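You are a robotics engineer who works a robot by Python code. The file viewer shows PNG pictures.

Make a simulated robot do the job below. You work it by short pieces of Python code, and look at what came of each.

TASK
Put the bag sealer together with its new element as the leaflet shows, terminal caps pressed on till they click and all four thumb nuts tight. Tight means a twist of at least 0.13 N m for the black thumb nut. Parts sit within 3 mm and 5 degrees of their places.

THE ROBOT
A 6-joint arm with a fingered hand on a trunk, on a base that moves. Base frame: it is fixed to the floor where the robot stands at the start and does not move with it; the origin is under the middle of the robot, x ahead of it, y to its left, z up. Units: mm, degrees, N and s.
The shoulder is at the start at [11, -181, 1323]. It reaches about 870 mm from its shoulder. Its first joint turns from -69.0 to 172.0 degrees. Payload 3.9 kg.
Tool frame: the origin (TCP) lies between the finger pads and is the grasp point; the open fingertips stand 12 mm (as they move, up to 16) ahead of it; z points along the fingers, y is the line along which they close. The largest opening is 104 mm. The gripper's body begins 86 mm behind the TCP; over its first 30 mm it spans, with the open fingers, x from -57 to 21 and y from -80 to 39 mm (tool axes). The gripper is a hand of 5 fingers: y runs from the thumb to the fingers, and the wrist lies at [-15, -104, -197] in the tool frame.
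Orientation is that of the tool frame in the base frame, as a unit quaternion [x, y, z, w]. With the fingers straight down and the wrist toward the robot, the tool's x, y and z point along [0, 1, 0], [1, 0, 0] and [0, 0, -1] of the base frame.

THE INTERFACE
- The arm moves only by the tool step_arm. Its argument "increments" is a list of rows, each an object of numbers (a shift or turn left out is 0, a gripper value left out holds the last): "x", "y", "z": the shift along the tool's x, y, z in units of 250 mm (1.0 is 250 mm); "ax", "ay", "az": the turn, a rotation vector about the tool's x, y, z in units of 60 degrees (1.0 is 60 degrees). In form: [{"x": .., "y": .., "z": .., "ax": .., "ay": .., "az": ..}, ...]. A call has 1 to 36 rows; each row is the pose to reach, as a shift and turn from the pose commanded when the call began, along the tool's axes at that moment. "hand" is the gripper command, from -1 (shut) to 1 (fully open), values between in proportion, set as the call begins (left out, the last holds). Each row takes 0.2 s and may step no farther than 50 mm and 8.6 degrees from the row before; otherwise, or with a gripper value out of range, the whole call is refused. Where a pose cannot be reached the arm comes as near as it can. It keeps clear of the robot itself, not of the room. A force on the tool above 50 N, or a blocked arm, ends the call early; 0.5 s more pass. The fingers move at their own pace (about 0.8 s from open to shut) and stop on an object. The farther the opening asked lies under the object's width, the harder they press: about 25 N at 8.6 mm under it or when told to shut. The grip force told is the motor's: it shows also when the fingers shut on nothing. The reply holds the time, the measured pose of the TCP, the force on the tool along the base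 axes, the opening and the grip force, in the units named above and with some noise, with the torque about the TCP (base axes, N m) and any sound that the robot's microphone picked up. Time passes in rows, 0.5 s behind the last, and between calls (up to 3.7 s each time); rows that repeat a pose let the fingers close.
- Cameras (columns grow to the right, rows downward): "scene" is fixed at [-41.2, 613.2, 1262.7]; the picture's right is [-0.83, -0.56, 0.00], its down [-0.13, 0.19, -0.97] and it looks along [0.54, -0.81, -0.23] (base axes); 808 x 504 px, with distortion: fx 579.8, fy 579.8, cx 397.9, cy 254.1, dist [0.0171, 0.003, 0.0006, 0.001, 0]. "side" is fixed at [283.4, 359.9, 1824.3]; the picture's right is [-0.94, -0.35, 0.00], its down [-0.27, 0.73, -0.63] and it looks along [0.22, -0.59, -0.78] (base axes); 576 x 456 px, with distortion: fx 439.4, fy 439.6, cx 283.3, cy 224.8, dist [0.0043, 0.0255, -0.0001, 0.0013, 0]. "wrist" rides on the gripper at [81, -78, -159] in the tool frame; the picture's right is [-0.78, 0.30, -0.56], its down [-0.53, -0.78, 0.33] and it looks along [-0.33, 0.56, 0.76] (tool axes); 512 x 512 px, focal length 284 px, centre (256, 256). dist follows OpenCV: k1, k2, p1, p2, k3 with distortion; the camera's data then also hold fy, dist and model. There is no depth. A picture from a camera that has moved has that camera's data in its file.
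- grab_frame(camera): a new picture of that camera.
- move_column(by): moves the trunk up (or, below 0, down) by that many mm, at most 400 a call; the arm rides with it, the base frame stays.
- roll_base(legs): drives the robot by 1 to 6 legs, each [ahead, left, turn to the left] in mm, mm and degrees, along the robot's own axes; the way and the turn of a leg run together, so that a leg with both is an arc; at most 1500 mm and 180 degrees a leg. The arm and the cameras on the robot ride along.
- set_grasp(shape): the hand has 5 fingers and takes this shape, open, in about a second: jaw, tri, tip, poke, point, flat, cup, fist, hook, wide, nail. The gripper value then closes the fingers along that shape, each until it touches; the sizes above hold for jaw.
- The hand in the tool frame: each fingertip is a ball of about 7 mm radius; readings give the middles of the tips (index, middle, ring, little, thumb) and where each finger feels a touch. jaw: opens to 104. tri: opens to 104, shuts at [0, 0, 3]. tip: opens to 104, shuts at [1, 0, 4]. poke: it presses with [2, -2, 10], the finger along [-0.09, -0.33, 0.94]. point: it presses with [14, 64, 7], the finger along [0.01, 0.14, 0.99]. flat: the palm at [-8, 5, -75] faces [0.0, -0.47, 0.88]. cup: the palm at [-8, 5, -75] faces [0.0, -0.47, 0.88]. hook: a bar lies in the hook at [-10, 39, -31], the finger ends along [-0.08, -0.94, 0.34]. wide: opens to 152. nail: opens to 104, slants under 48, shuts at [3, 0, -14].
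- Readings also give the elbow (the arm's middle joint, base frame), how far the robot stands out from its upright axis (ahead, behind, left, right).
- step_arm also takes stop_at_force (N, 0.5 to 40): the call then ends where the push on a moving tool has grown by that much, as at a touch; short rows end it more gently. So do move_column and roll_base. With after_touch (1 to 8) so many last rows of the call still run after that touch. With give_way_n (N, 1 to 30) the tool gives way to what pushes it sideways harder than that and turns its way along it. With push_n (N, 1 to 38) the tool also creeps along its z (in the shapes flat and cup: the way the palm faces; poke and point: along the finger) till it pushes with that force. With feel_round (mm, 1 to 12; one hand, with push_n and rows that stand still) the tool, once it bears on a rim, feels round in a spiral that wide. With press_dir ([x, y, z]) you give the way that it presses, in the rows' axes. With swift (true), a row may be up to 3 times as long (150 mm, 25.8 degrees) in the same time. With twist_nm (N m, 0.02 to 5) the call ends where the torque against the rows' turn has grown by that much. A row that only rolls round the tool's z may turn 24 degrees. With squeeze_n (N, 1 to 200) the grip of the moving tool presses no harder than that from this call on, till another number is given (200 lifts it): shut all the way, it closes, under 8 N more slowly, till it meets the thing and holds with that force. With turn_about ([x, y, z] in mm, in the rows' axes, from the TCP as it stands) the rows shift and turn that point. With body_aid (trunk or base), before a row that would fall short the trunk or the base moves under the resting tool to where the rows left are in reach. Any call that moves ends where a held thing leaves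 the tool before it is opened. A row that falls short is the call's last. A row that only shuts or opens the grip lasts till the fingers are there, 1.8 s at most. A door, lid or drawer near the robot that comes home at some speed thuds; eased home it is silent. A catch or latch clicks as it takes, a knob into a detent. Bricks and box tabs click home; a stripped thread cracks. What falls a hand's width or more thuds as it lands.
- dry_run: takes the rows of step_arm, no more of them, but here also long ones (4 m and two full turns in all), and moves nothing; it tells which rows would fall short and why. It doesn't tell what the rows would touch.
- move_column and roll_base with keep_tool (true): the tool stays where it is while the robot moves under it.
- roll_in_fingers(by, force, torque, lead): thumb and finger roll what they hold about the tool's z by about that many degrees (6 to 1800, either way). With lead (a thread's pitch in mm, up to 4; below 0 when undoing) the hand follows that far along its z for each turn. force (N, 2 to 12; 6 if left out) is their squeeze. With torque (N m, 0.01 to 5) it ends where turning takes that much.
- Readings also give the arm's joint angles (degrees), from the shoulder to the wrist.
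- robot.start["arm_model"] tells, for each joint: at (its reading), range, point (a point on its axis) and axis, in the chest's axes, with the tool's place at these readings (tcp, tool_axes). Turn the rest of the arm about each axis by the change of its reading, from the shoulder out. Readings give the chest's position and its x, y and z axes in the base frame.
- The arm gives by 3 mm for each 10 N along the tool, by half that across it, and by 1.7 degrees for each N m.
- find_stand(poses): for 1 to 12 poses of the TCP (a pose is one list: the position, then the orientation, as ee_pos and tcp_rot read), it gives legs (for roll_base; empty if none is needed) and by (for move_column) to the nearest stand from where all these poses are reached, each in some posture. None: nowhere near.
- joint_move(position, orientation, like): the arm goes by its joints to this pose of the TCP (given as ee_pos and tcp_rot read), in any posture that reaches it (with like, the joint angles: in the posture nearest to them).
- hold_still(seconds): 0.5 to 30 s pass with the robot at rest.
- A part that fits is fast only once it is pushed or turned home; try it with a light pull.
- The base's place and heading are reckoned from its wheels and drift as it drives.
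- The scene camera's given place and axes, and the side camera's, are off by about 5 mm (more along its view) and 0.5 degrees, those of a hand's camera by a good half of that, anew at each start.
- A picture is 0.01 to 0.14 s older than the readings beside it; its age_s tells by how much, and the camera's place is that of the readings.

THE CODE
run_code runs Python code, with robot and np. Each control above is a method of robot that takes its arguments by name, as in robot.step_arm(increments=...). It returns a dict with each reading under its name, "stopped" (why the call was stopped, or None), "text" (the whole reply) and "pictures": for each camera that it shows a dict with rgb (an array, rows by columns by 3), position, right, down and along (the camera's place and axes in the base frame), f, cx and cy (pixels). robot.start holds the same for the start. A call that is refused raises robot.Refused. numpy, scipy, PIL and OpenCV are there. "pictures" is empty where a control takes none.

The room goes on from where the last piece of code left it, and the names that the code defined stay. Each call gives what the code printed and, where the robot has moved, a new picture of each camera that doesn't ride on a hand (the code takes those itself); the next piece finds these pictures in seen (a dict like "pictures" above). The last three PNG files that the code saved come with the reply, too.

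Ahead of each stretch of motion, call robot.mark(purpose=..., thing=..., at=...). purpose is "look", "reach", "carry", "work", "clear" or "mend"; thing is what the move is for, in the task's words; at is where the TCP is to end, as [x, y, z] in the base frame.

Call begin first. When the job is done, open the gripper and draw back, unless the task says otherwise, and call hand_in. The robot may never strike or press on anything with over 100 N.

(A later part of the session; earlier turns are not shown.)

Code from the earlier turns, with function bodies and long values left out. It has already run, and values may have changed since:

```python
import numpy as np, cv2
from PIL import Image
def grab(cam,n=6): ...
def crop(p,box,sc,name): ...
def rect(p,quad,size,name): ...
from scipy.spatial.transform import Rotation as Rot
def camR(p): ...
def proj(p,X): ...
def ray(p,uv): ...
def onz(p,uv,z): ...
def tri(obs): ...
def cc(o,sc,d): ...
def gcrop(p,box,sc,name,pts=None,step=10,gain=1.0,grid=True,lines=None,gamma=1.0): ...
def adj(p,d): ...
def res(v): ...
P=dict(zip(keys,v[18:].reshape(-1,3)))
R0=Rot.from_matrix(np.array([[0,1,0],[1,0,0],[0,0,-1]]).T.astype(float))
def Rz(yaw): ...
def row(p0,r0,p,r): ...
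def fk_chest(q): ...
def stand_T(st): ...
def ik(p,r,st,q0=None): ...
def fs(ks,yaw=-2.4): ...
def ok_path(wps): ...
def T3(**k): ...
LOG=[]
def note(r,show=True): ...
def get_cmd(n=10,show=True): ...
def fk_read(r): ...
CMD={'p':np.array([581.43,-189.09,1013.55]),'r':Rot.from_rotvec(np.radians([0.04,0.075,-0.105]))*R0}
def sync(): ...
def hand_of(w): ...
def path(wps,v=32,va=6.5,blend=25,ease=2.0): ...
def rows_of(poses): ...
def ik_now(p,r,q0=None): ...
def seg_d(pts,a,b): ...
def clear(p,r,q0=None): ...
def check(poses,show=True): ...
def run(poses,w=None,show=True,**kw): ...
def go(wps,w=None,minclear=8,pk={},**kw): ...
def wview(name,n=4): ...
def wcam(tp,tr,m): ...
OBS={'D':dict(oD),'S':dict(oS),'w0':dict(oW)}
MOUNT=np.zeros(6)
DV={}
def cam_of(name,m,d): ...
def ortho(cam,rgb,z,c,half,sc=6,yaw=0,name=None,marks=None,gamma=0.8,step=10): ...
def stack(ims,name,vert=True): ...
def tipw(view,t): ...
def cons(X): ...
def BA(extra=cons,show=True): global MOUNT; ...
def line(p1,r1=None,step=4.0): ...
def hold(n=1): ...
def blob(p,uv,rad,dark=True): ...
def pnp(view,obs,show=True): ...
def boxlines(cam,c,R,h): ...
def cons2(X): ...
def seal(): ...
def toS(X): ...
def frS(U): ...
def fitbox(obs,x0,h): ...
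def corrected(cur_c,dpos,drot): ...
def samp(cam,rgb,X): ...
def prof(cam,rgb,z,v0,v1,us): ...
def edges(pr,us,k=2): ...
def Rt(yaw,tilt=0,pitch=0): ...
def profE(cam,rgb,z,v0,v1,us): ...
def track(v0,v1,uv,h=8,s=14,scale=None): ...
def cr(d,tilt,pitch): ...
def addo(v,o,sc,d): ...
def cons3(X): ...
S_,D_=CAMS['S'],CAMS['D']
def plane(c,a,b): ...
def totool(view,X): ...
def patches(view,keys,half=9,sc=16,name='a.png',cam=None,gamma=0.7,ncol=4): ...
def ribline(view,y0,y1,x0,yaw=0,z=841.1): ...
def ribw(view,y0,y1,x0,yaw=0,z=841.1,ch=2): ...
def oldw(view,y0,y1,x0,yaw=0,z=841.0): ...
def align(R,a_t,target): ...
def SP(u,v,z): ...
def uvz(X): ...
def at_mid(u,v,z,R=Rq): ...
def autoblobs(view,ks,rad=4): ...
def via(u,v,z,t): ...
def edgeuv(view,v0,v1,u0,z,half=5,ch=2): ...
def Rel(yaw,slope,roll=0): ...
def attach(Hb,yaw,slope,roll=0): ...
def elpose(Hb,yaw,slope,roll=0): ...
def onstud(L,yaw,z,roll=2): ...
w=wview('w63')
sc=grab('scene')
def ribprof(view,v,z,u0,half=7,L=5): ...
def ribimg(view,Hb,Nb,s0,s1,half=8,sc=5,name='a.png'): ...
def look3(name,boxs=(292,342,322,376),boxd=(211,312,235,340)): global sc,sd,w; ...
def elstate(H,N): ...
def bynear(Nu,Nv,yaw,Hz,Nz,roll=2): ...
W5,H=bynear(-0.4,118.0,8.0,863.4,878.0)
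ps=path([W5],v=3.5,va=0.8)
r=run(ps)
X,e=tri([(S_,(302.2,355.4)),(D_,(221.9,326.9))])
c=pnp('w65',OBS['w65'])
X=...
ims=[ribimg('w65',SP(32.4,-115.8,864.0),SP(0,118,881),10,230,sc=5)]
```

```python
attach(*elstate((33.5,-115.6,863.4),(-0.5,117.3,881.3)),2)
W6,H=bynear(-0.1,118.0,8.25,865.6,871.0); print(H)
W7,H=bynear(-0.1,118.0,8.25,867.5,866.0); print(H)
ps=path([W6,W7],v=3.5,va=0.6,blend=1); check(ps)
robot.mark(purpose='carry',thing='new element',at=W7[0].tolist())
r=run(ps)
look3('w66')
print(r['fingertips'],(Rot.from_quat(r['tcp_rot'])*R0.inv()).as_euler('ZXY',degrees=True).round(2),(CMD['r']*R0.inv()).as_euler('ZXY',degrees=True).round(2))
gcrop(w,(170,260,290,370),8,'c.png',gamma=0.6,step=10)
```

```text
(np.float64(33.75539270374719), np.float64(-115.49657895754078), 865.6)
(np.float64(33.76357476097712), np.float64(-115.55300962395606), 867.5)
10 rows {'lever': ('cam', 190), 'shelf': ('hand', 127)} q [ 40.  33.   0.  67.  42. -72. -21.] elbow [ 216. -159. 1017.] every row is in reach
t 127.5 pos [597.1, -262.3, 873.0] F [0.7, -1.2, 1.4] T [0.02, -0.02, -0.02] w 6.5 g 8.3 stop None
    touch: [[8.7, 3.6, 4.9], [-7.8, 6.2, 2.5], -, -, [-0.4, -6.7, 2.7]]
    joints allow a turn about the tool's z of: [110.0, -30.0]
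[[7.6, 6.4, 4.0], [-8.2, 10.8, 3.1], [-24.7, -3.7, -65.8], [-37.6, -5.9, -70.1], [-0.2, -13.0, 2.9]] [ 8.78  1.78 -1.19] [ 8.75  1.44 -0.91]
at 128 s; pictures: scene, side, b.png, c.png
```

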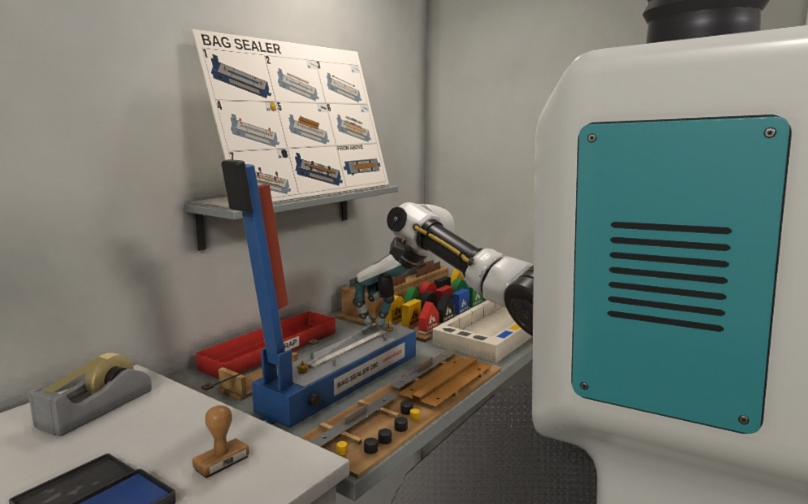

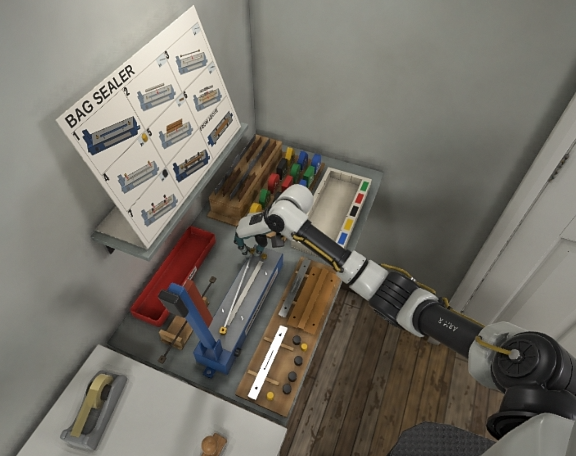

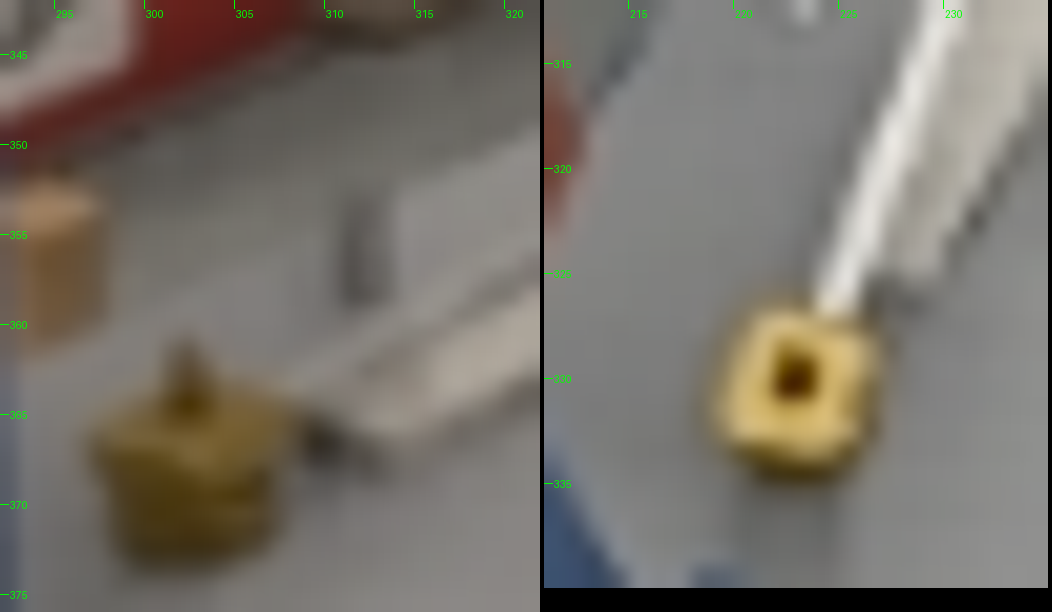

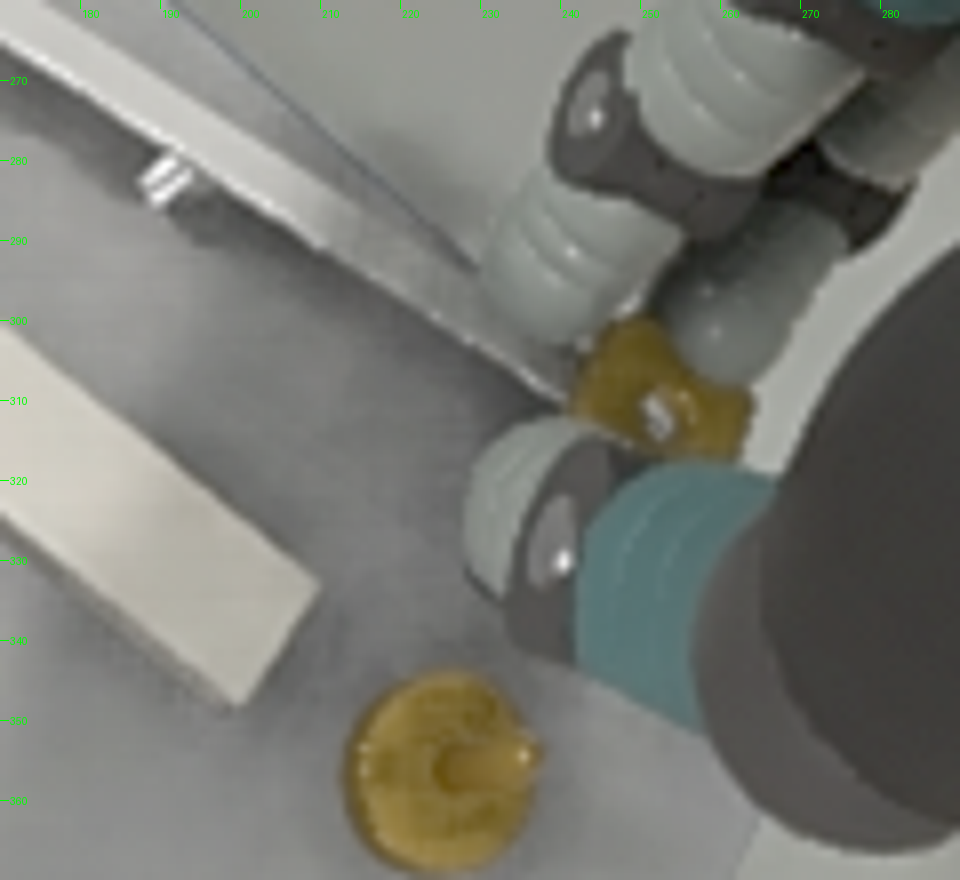

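```python
Wa,H=bynear(-0.1,118.0,8.1,876,863.5); Wb,H=bynear(-0.1,118.0,6.5,884.5,862.0); Wc,H=bynear(-0.1,118.0,0.8,884.5,862.0); Wd,H=bynear(-0.1,118.0,0.0,879.0,861.5); print(H)
ps=path([Wa,Wb,Wc,Wd],v=6,va=1.5,blend=2.5); check(ps)
robot.mark(purpose='carry',thing='new element',at=Wd[0].tolist())
r=run(ps)
look3('w67')
print(r['fingertips'])
DV['w67']=DV['w65'].copy()
org=patches('w67',['tB','tBtop','sFF','spFB','spFF','sFB','b1F'],half=14,sc=10)
gcrop(w,(215,280,285,345),14,'c.png',gamma=0.6,step=5,pts=proj(cam_of('w67',MOUNT,DV['w67']),[P['tB'],P['tBtop']]))
```

```text
(np.float64(-0.1), np.float64(-117.35027087301174), 879.0)
11 rows {'lever': ('cam', 175), 'shelf': ('hand', 122)} q [ 29.  36.   0.  84.  35. -74.  -5.] elbow [ 172. -170.  993.] every row is in reach
t 130.0 pos [562.5, -262.3, 882.2] F [0.0, 0.1, -0.6] T [0.02, 0.02, -0.02] w 6.5 g 8.6 stop None
    touch: [[7.6, 2.5, 4.9], [-7.6, 5.8, 3.1], -, -, [0.3, -6.5, 4.0]]
    joints allow a turn about the tool's z of: [130.0, -60.0]
[[7.6, 6.4, 4.0], [-8.2, 10.8, 3.1], [-24.7, -3.7, -65.8], [-37.6, -5.9, -70.1], [-0.2, -13.0, 2.9]]
at 130 s; pictures: scene, side, b.png, a.png, c.png
```

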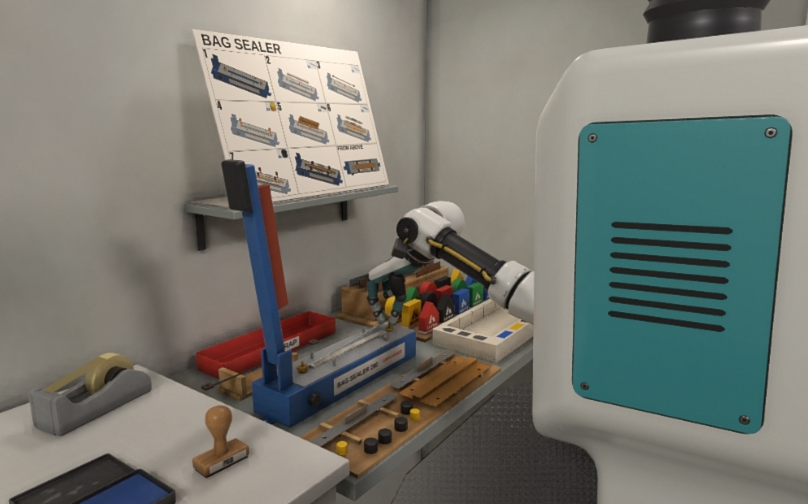

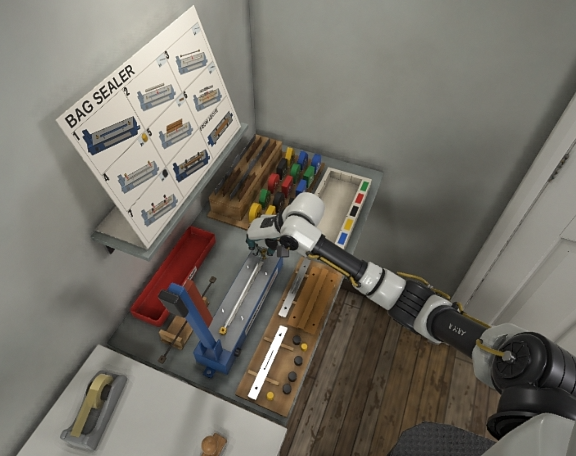

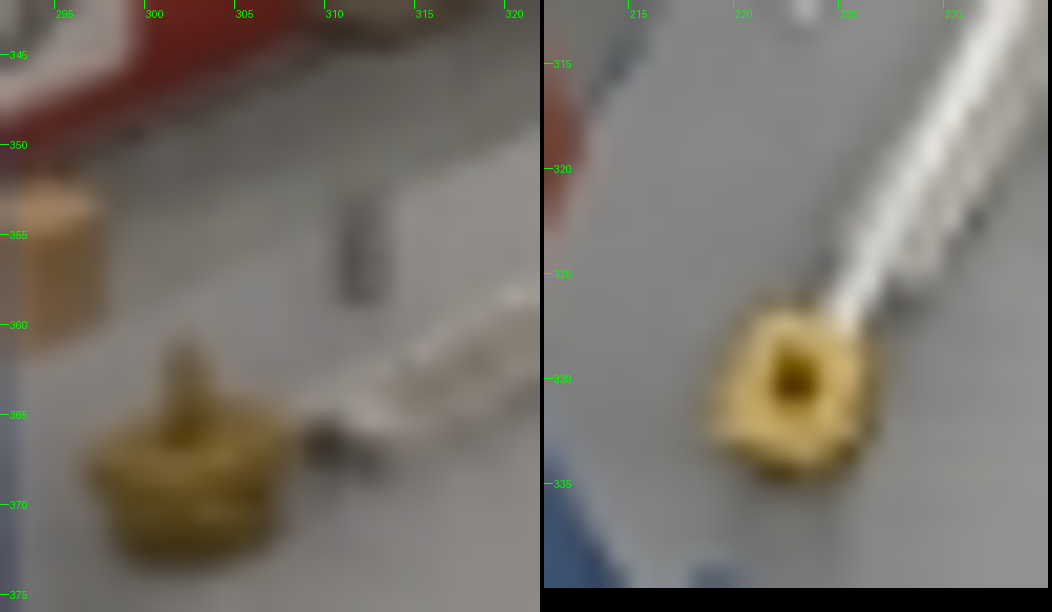

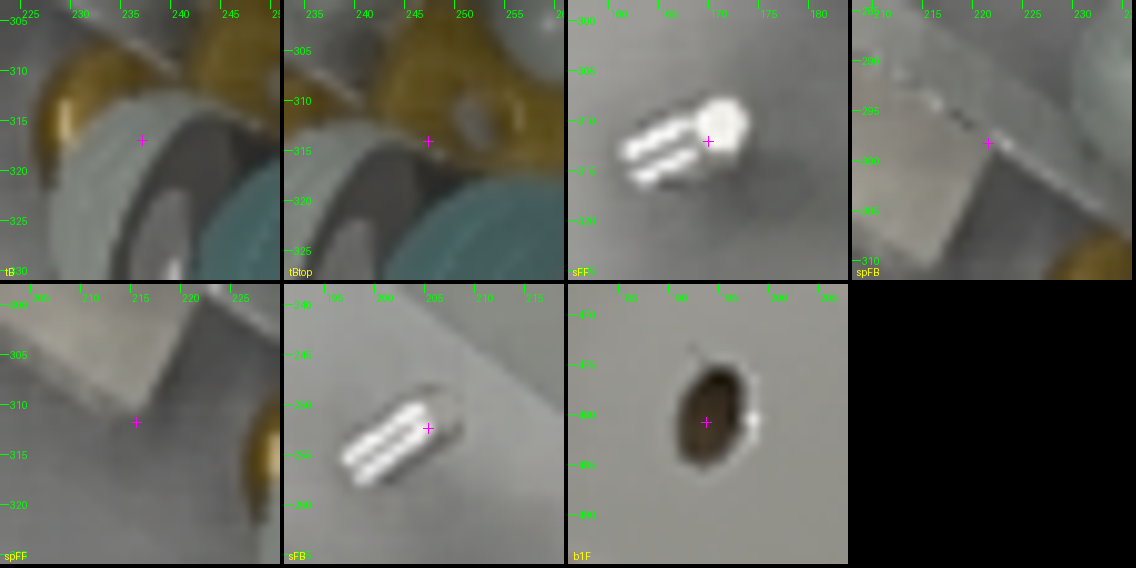

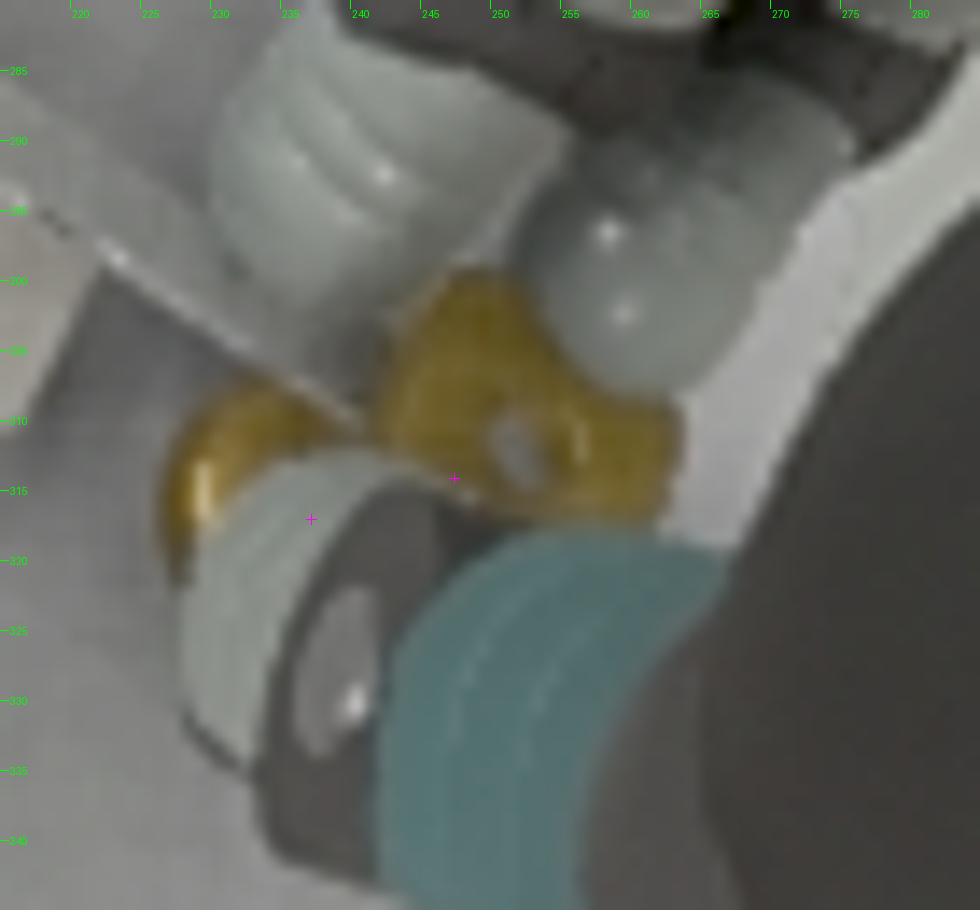

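```python
OBS['w67']=dict(sFF=(171.2,310.3),sFB=(206.0,251.0),spFF=(216.3,310.6),b1F=(194.3,480.2))
c=pnp('w67',OBS['w67'])
for z in (878,879,880,881,882):
    X=onz(c,(251.9,312.2),z); print(z,uvz(X).round(2),totool('w67',X).round(2))
gcrop(sc,(375,305,405,335),24,'a.png',gamma=0.8,step=5,pts=proj(S_,[P['tB'],P['tBtop']]))
```

```text
w67 [-0.69 -0.5  -0.31 -0.04 -0.06  0.13] {'sFF': [-0.5, 0.3], 'sFB': [0.1, -0.0], 'spFF': [0.1, -0.0], 'b1F': [0.1, -0.1]}
878 [   0.16 -118.63  878.  ] [-6.78  0.36  4.98]
879 [  -0.37 -118.09  879.  ] [-6.25 -0.12  3.95]
880 [  -0.9  -117.54  880.  ] [-5.72 -0.61  2.92]
881 [  -1.43 -117.    881.  ] [-5.19 -1.1   1.89]
882 [  -1.96 -116.46  882.  ] [-4.66 -1.59  0.86]
at 130 s; pictures: a.png
```

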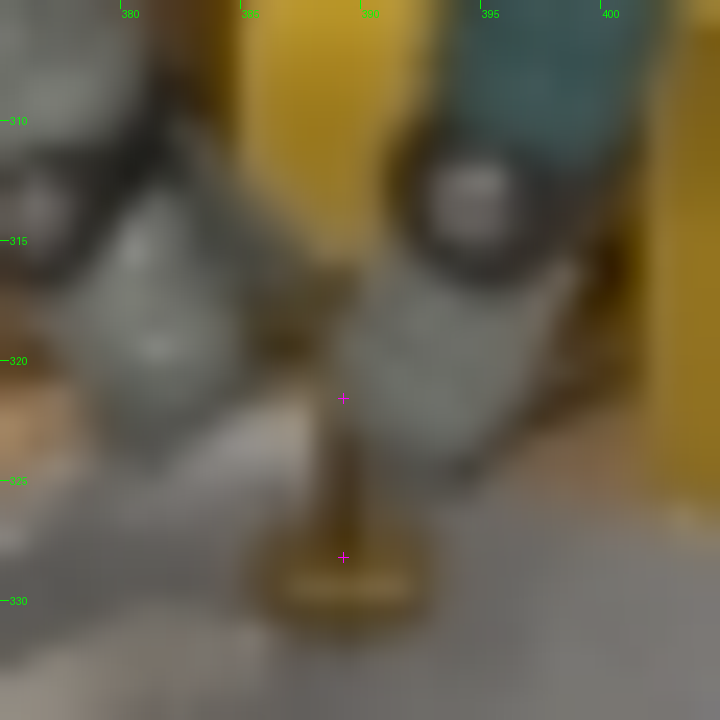

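```python
attach(*elstate((-0.75,-117.7,878.05),(-0.1,117.7,862.0)),2)
We,H=bynear(-0.1,117.8,0.0,876.0,861.5); print(H)
Wf,H=bynear(-0.1,118.0,0.0,868.0,861.2); print(H)
ps=path([We,Wf],v=2.5,va=0.6,blend=0.5); check(ps)
robot.mark(purpose='carry',thing='new element',at=Wf[0].tolist())
r=run(ps,stop_at_force=4)
look3('w68')
gcrop(sc,(375,305,405,335),24,'a.png',gamma=0.8,step=5,pts=proj(S_,[P['tB'],P['tBtop']]))
gcrop(w,(215,280,285,345),14,'c.png',gamma=0.6,step=5,pts=proj(cam_of('w68',MOUNT,DV['w67']),[P['tB'],P['tBtop']]))
```

```text
(np.float64(-0.1), np.float64(-117.7541339055632), 876.0)
(np.float64(-0.1), np.float64(-117.90201355647645), 868.0)
6 rows {'lever': ('cam', 178), 'shelf': ('hand', 146)} q [ 29.  36.   0.  81.  38. -72.  -6.] elbow [ 171. -172.  994.] every row is in reach
t 131.5 pos [563.6, -262.9, 873.0] F [0.7, -1.0, 1.1] T [0.02, -0.04, -0.01] w 6.5 g 8.2 stop None
    touch: [[7.7, 2.4, 5.0], [-8.5, 6.1, 3.1], -, -, [0.0, -6.9, 3.0]]
    joints allow a turn about the tool's z of: [120.0, -50.0]
cmd [ 563.99 -262.55  873.01] rot err [-0.19 -0.84  0.65] rms 0.40633212498431553
at 132 s; pictures: scene, side, b.png, a.png, c.png
```

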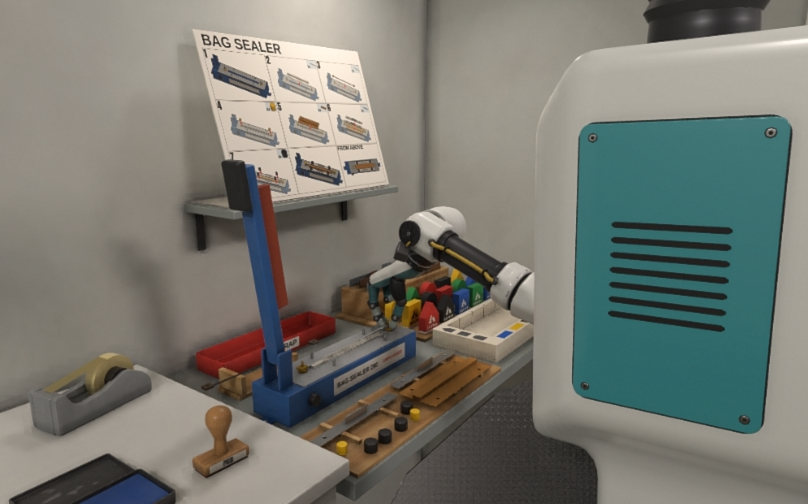

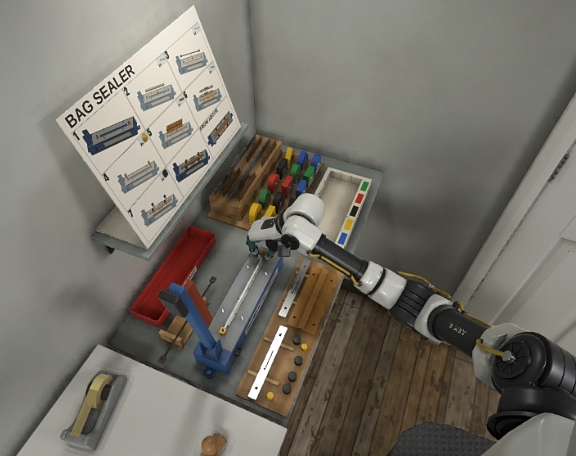

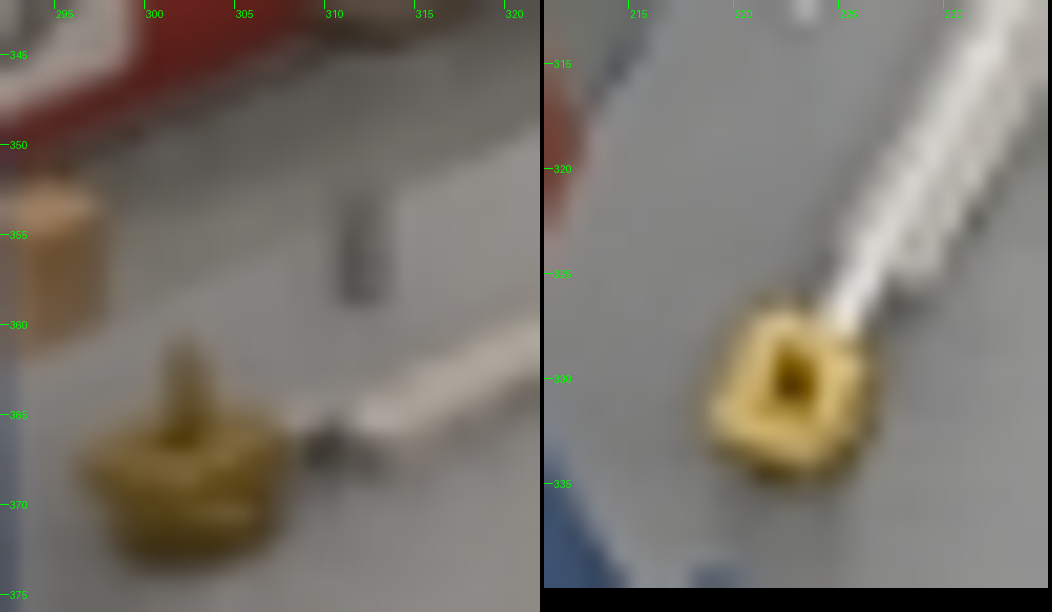

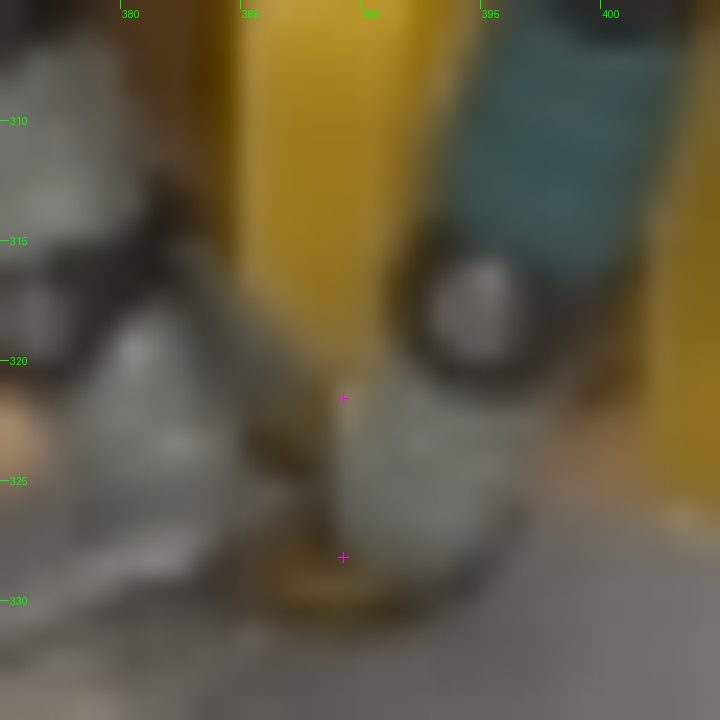

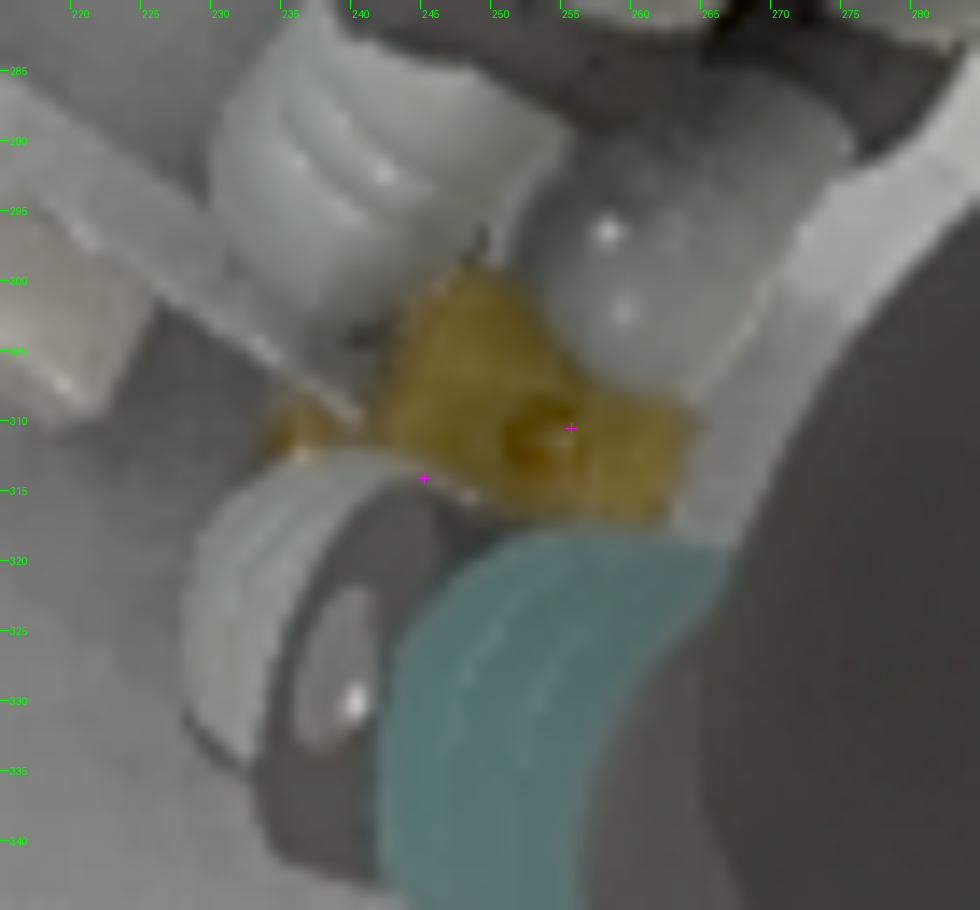

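```python
print(CMD['p'])
robot.mark(purpose='clear',thing='new element',at=(CMD['p']+[0,0,50]).tolist())
ps=hold(3)+path([(CMD['p']+[0,0,22],CMD['r']),(np.array([520,-215,935.]),Rt(12,0,0))],v=22,blend=10)
check(ps)
r=run(ps,w=26)
look3('w69')
gcrop(w,(0,100,512,512),2.2,'a.png',gamma=0.8,step=50)
gcrop(sc,(285,300,415,380),8,'c.png',gamma=0.8)
```

```text
[ 563.99 -262.55  873.01]
10 rows {'lever': ('cam', 183), 'shelf': ('kn', 137)} q [ 23.  45.   0. 101.  50. -81.  -3.] elbow [ 134. -210. 1009.] every row is in reach
t 134.6 pos [519.4, -214.0, 935.5] F [0.2, 0.5, -0.4] T [0.0, -0.01, -0.02] w 26.6 g 0.0 stop None
    joints allow a turn about the tool's z of: [110.0, -70.0]
at 135 s; pictures: scene, side, b.png, a.png, c.png
```

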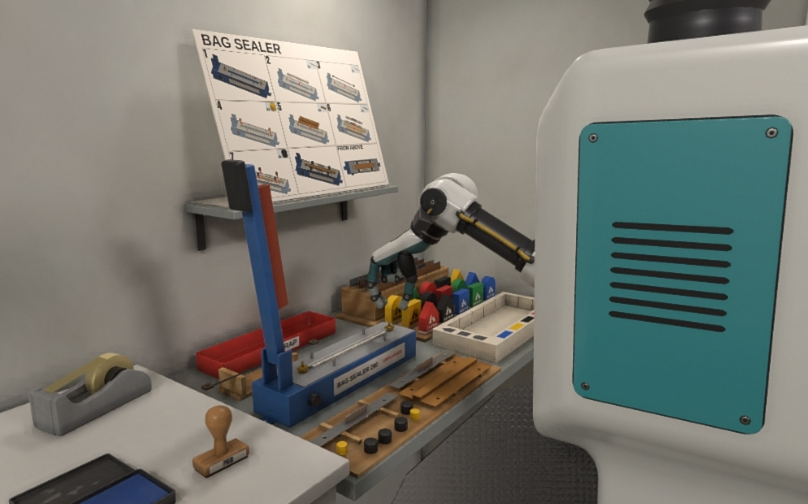

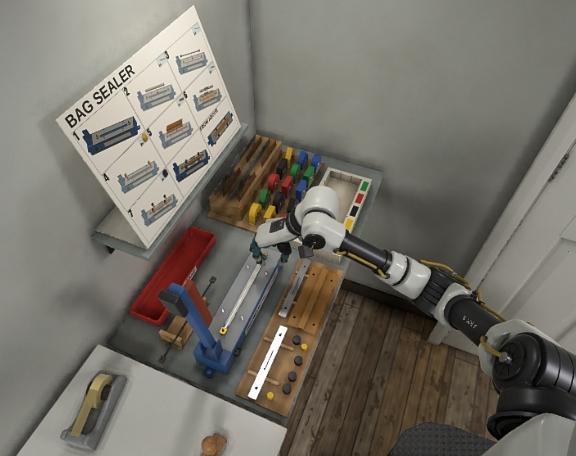

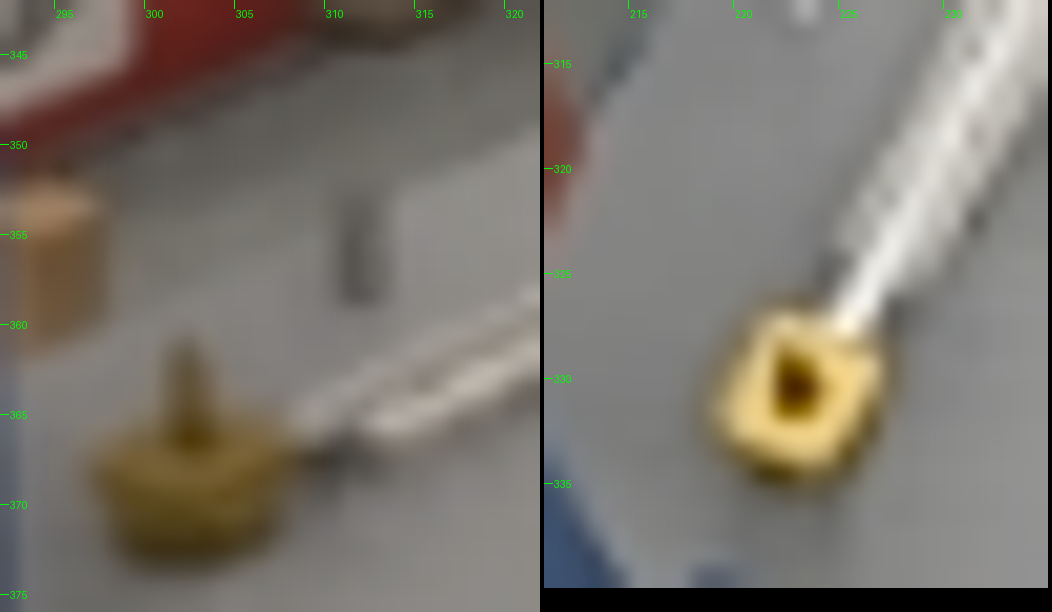

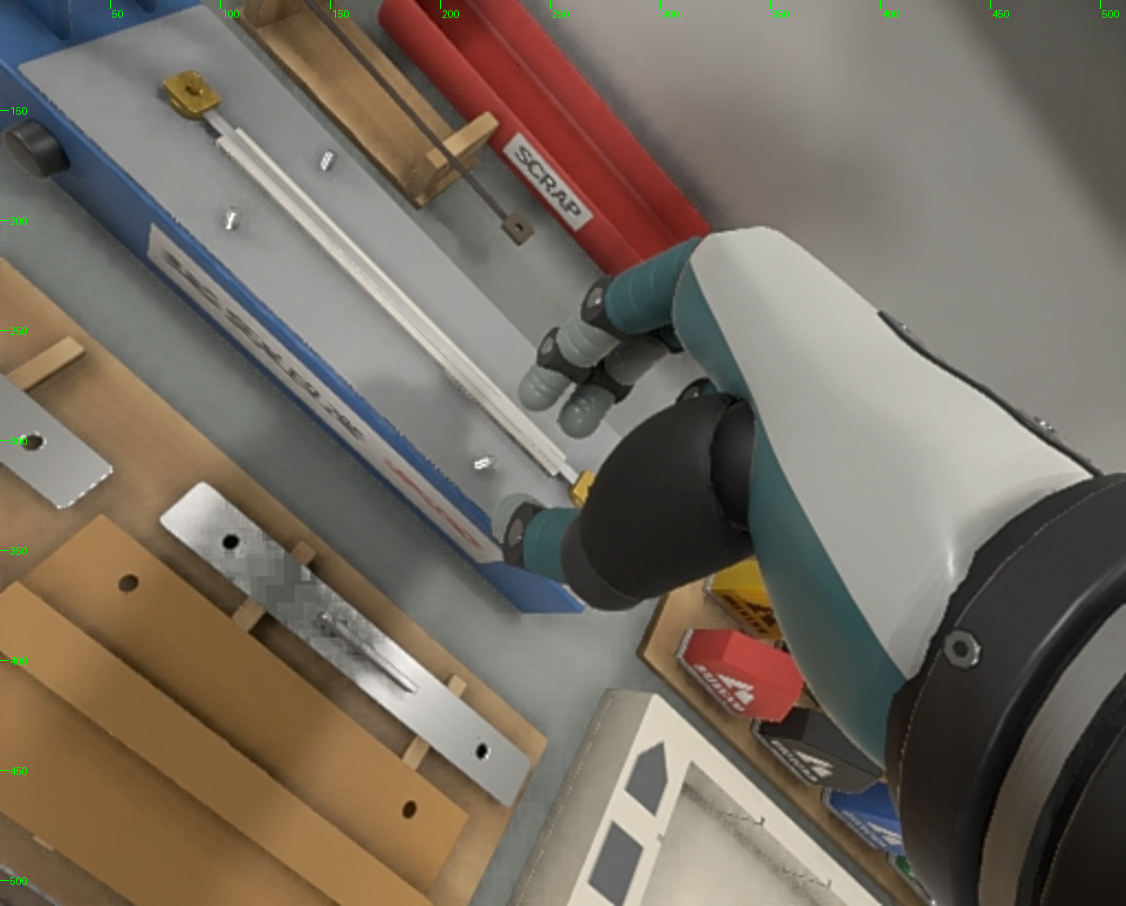

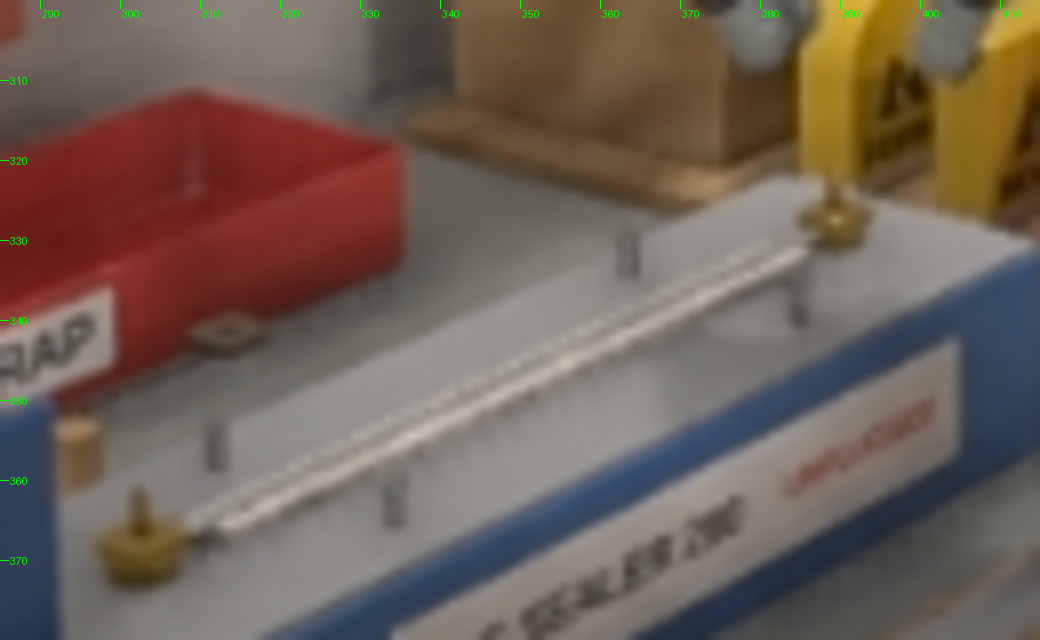

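```python
def tryp(p,r):
    q,e,o,pt=clear(p,r); return q.round(0).tolist(),np.round(e,1),o
print('A')
for yaw in (-25,-10,0,10,25):
    for tilt in (0,10,20):
        print(yaw,tilt,tryp(SP(0,118,875),Rt(yaw,tilt,0)))
print('k1')
for yaw in (20,35,45,60):
    print(yaw,tryp([386,-81.4,821],Rt(yaw,0,0)))
print('k2')
for yaw in (0,20,35,45,60):
    for tilt in (0,10,20):
        print(yaw,tilt,tryp([420.9,53.9,821],Rt(yaw,tilt,0)))
print([ (j['range']) for j in robot.start['arm_model']['joints']] if 'joints' in robot.start['arm_model'] else robot.start['arm_model'])
```

```text
A
-25 0 ([30.0, -6.0, 0.0, 91.0, -21.0, -84.0, 22.0], np.float64(0.0), {'lever': ('hand', 4), 'shelf': ('hand', 153)})
-25 10 ([27.0, -1.0, 0.0, 96.0, -9.0, -83.0, 26.0], np.float64(0.0), {'lever': ('cam', 18), 'shelf': ('kn', 156)})
-25 20 ([24.0, 4.0, 0.0, 100.0, 4.0, -80.0, 32.0], np.float64(0.0), {'lever': ('cam', 32), 'shelf': ('kn', 160)})
-10 0 ([29.0, -2.0, 0.0, 95.0, -8.0, -84.0, 8.0], np.float64(0.0), {'lever': ('hand', 8), 'shelf': ('hand', 151)})
-10 10 ([27.0, 4.0, 0.0, 97.0, 6.0, -84.0, 14.0], np.float64(0.0), {'lever': ('hand', 24), 'shelf': ('kn', 154)})
-10 20 ([25.0, 10.0, 0.0, 99.0, 19.0, -81.0, 20.0], np.float64(0.0), {'lever': ('fing', 31), 'shelf': ('kn', 156)})
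0 0 ([29.0, 1.0, 0.0, 96.0, 1.0, -85.0, 0.0], np.float64(0.0), {'lever': ('hand', 10), 'shelf': ('hand', 148)})
0 10 ([28.0, 8.0, 0.0, 97.0, 15.0, -85.0, 6.0], np.float64(0.0), {'lever': ('hand', 25), 'shelf': ('hand', 151)})
0 20 ([27.0, 14.0, 0.0, 96.0, 29.0, -82.0, 11.0], np.float64(0.0), {'lever': ('fing', 28), 'shelf': ('kn', 154)})
10 0 ([29.0, 5.0, 0.0, 96.0, 10.0, -86.0, -8.0], np.float64(0.0), {'lever': ('hand', 11), 'shelf': ('hand', 146)})
10 10 ([30.0, 11.0, 0.0, 95.0, 24.0, -86.0, -2.0], np.float64(0.0), {'lever': ('fing', 23), 'shelf': ('hand', 146)})
10 20 ([30.0, 16.0, 0.0, 92.0, 38.0, -84.0, 2.0], np.float64(0.0), {'lever': ('fing', 25), 'shelf': ('hand', 148)})
25 0 ([31.0, 9.0, 0.0, 94.0, 24.0, -88.0, -20.0], np.float64(0.0), {'lever': ('hand', 12), 'shelf': ('hand', 141)})
25 10 ([33.0, 14.0, 0.0, 90.0, 36.0, -89.0, -16.0], np.float64(0.0), {'lever': ('fing', 19), 'shelf': ('hand', 137)})
25 20 ([35.0, 18.0, 0.0, 84.0, 48.0, -89.0, -13.0], np.float64(0.0), {'lever': ('fing', 21), 'shelf': ('hand', 135)})
k1
20 ([-11.0, 34.0, 0.0, 128.0, 34.0, -71.0, 1.0], np.float64(0.0), {'lever': ('kn', 141), 'shelf': ('kn', 316)})
35 ([-9.0, 42.0, 0.0, 125.0, 50.0, -68.0, -12.0], np.float64(0.0), {'lever': ('kn', 141), 'shelf': ('kn', 312)})
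45 ([-7.0, 44.0, 0.0, 123.0, 59.0, -70.0, -23.0], np.float64(0.0), {'lever': ('kn', 135), 'shelf': ('kn', 311)})
60 ([-2.0, 44.0, 0.0, 118.0, 70.0, -77.0, -40.0], np.float64(0.0), {'lever': ('kn', 126), 'shelf': ('hous', 311)})
k2
0 0 ([2.0, -22.0, 0.0, 120.0, -18.0, -80.0, -11.0], np.float64(0.0), {'lever': ('kn', 83), 'shelf': ('kn', 302)})
0 10 ([1.0, -13.0, 0.0, 123.0, -2.0, -84.0, -2.0], np.float64(0.0), {'lever': ('kn', 83), 'shelf': ('kn', 306)})
0 20 ([-1.0, -3.0, 0.0, 124.0, 14.0, -83.0, 8.0], np.float64(0.0), {'lever': ('kn', 83), 'shelf': ('kn', 307)})
20 0 ([3.0, -13.0, 0.0, 122.0, 1.0, -88.0, -23.0], np.float64(0.0), {'lever': ('kn', 71), 'shelf': ('kn', 295)})
20 10 ([4.0, -2.0, 0.0, 122.0, 17.0, -90.0, -12.0], np.float64(0.0), {'lever': ('kn', 67), 'shelf': ('kn', 295)})
20 20 ([4.0, 7.0, 0.0, 120.0, 34.0, -88.0, -2.0], np.float64(0.0), {'lever': ('kn', 64), 'shelf': ('kn', 298)})
35 0 ([5.0, -5.0, 0.0, 122.0, 16.0, -93.0, -31.0], np.float64(0.0), {'lever': ('kn', 66), 'shelf': ('kn', 293)})
35 10 ([7.0, 4.0, 0.0, 119.0, 31.0, -94.0, -21.0], np.float64(0.0), {'lever': ('kn', 59), 'shelf': ('kn', 291)})
35 20 ([8.0, 11.0, 0.0, 115.0, 45.0, -93.0, -13.0], np.float64(0.0), {'lever': ('kn', 54), 'shelf': ('hand', 285)})
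45 0 ([7.0, -1.0, 0.0, 121.0, 24.0, -96.0, -36.0], np.float64(0.0), {'lever': ('kn', 65), 'shelf': ('kn', 294)})
45 10 ([10.0, 6.0, 0.0, 117.0, 38.0, -98.0, -27.0], np.float64(0.0), {'lever': ('kn', 56), 'shelf': ('hand', 283)})
45 20 ([12.0, 12.0, 0.0, 111.0, 51.0, -98.0, -21.0], np.float64(0.0), {'lever': ('kn', 49), 'shelf': ('hous', 263)})
60 0 ([10.0, 4.0, 0.0, 117.0, 36.0, -101.0, -45.0], np.float64(0.0), {'lever': ('kn', 70), 'shelf': ('hous', 282)})
60 10 ([14.0, 8.0, 0.0, 111.0, 46.0, -104.0, -38.0], np.float64(0.0), {'lever': ('kn', 59), 'shelf': ('hous', 254)})
60 20 ([18.0, 11.0, 0.0, 104.0, 55.0, -106.0, -33.0], np.float64(0.0), {'lever': ('kn', 49), 'shelf': ('hous', 231)})
{'at': [42.99, -7.99, 0.0, 96.3, -8.16, -102.0, -0.9], 'range': [[-66.0, 170.0], [-23.0, 147.0], [0.0, 0.0], [2.0, 144.0], [-164.0, 164.0], [-115.0, 115.0], [-172.0, 172.0]], 'point': [[38.0, -109.3, 1.3], [38.0, -179.0, 1.4], [105.2, -165.3, -70.5], [283.7, -133.4, -217.7], [369.3, -130.6, -163.4], [502.9, -195.2, -7.6], [536.2, -195.3, -51.4]], 'axis': [[0.0, -1.0, 0.0017], [-0.7305, -0.0012, -0.683], [0.0, 0.0, 0.0], [0.095, -0.9905, -0.0999], [0.6519, -0.014, 0.7582], [-0.0127, -0.9999, -0.0075], [0.6062, -0.0018, -0.7953]], 'slides': [False, False, False, False, False, False, False], 'tcp': [608.4, -180.7, -204.3], 'tool_axes': [[0.0002, 1.0, -0.0021], [1.0, -0.0002, 0.0055], [0.0055, -0.0021, -1.0]]}
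at 135 s; pictures: none, as the robot has not moved
```

```python
RK1=Rt(40,0,0)
pk=np.array([386.0,-81.4,865.])
robot.mark(purpose='reach',thing='terminal cap',at=[386,-81.4,822])
r=note(robot.set_grasp(shape='tip')); print(r['fingertips'])
ps=path([(np.array([420,-115,915.]),Rt(33,0,0)),(pk,RK1)],v=34,blend=25); worst,tx=check(ps)
assert 'every row' in tx
r=run(ps,w=25); print(r['fingertips'])
w=wview('w70')
Image.fromarray(w['rgb']).resize((1024,1024),Image.BICUBIC).save('a.png')
```

```text
t 135.5 pos [519.5, -214.0, 935.5] F [0.0, -0.2, 0.2] T [-0.04, -0.02, 0.0] w 92.7 g 0.1 stop None
[[2.6, 57.5, 2.6], [-9.0, -3.9, -43.2], [-24.7, -7.7, -55.7], [-35.5, -8.1, -61.9], [0.3, -58.9, 2.0]]
9 rows {'lever': ('kn', 135), 'shelf': ('kn', 149)} q [ -8.  53.   0. 129.  59. -67. -10.] elbow [  14. -241. 1017.] every row is in reach
t 138.6 pos [383.1, -80.2, 866.0] F [0.2, -0.3, -0.4] T [0.0, -0.01, 0.01] w 25.6 g 0.0 stop None
    joints allow a turn about the tool's z of: [70.0, -60.0]
[[1.0, 18.2, 4.0], [-9.5, -3.8, -47.3], [-24.7, -7.7, -55.7], [-35.5, -8.1, -61.9], [0.6, -21.2, 3.1]]
at 139 s; pictures: scene, side, a.png
```

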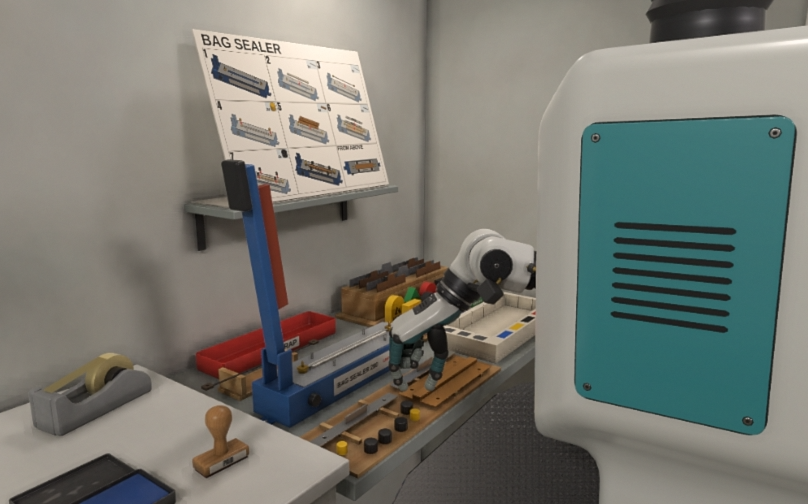

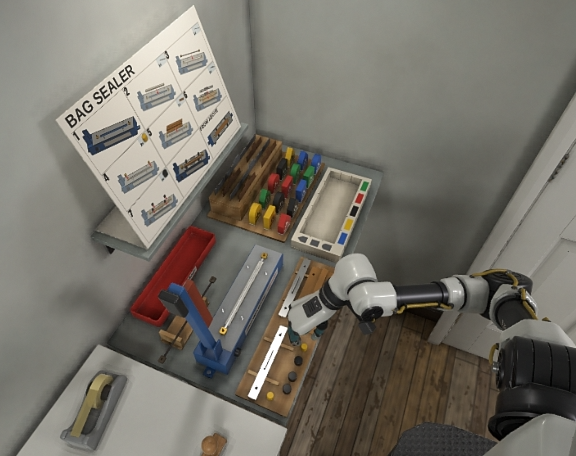

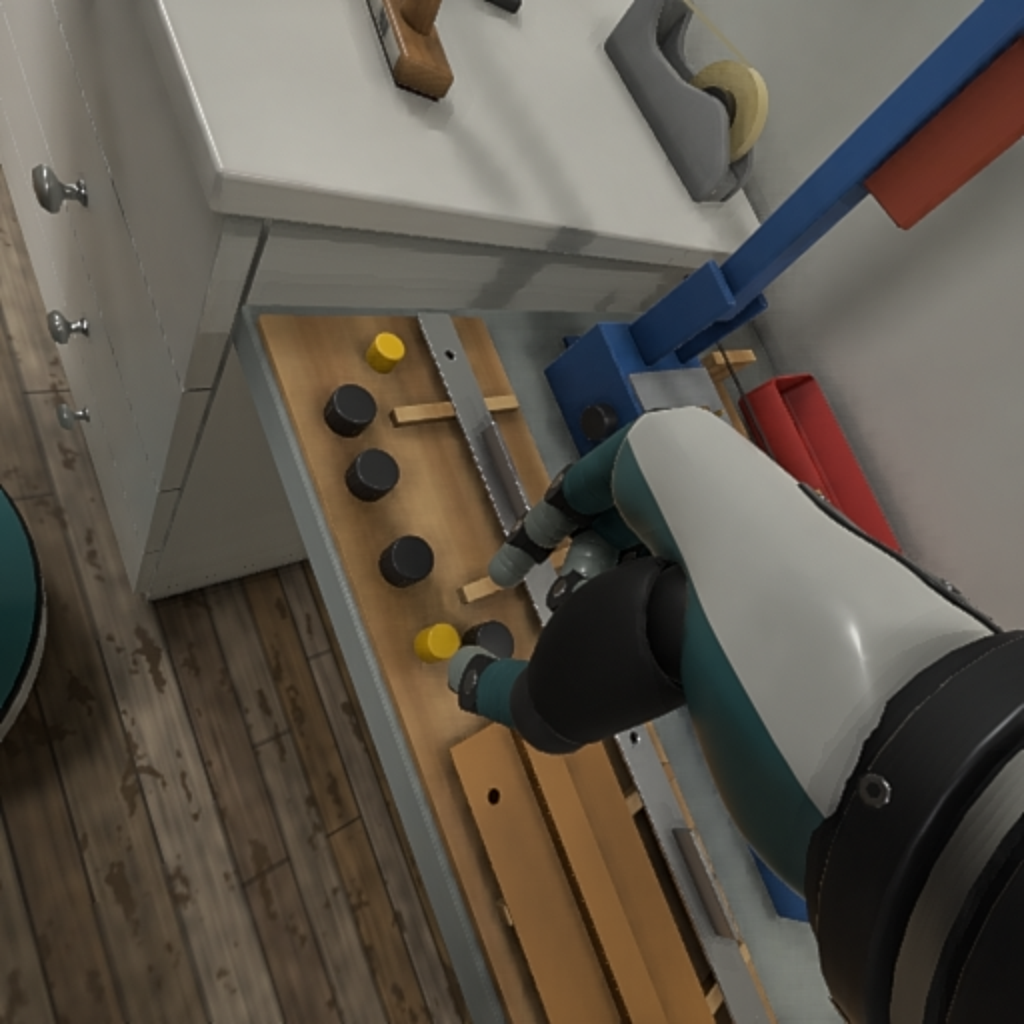

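```python
print(LOG[-1]['text'])
print(CMD['p'], get_cmd()[0])
print({k:P[k].round(1).tolist() for k in ['k1','k2','n1','n2','n3','n4','b2N','b2F','b1N','cNF','cNB']})
DV['w70']=np.zeros(6)
org=patches('w70',['k1','k2','n1','n2','n3','n4','b2N','b1N','cNF'],half=18,sc=8,gamma=0.55)
print(w['position'], cam_of('w70',MOUNT,np.zeros(6))['position'])
```

```text
time_s: 138.6
ee_pos: [383.1, -80.2, 866.0]
tcp_rot: [0.424, 0.906, 0.002, 0.001]
wrist_force: [0.2, -0.3, -0.4]
torque: [0.0, -0.01, 0.01]
width: 25.6
gripper_force: 0.0
shape: tip
fingertips: [[1.0, 18.2, 4.0], [-9.5, -3.8, -47.3], [-24.7, -7.7, -55.7], [-35.5, -8.1, -61.9], [0.6, -21.2, 3.1]]
joint angles: [-9.1, 53.6, 0.0, 130.2, 58.9, -65.8, -8.4]
elbow: [11.8, -241.9, 1019.9]
joints allow a turn about the tool's z of: [70.0, -60.0]
trunk travel left (down, up): [-326.0, 132.0]
robot x, y, heading: [0.3, 205.1, -0.1]
stands out: [440.0, 284.0, 284.0, 532.0]
chest position: [-16.8, 200.8, 1221.9]
chest axes: [[0.9989, -0.0011, -0.0472], [0.0012, 1.0, 0.0034], [0.0472, -0.0035, 0.9989]]
cmd [386.38 -81.33 865.16] rot err [-0.01 -0.01 40.02] rms 0.4485086221942267
[386.  -81.4 865. ] [386.38 -81.33 865.16]
{'k1': [386.0, -81.4, 821.5], 'k2': [420.9, 53.9, 821.5], 'n1': [408.5, -91.9, 822.4], 'n2': [387.6, -44.6, 822.5], 'n3': [388.7, -4.0, 822.5], 'n4': [390.9, 27.1, 822.3], 'b2N': [457.3, 48.8, 816.2], 'b2F': [451.0, -91.1, 816.1], 'b1N': [464.4, -165.8, 816.3], 'cNF': [382.4, -146.7, 815.5], 'cNB': [434.3, -149.2, 815.5]}
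[ 270.9  -68.3 1025.2] [ 272.59  -71.21 1030.74]
at 139 s; pictures: scene, side, a.png
```

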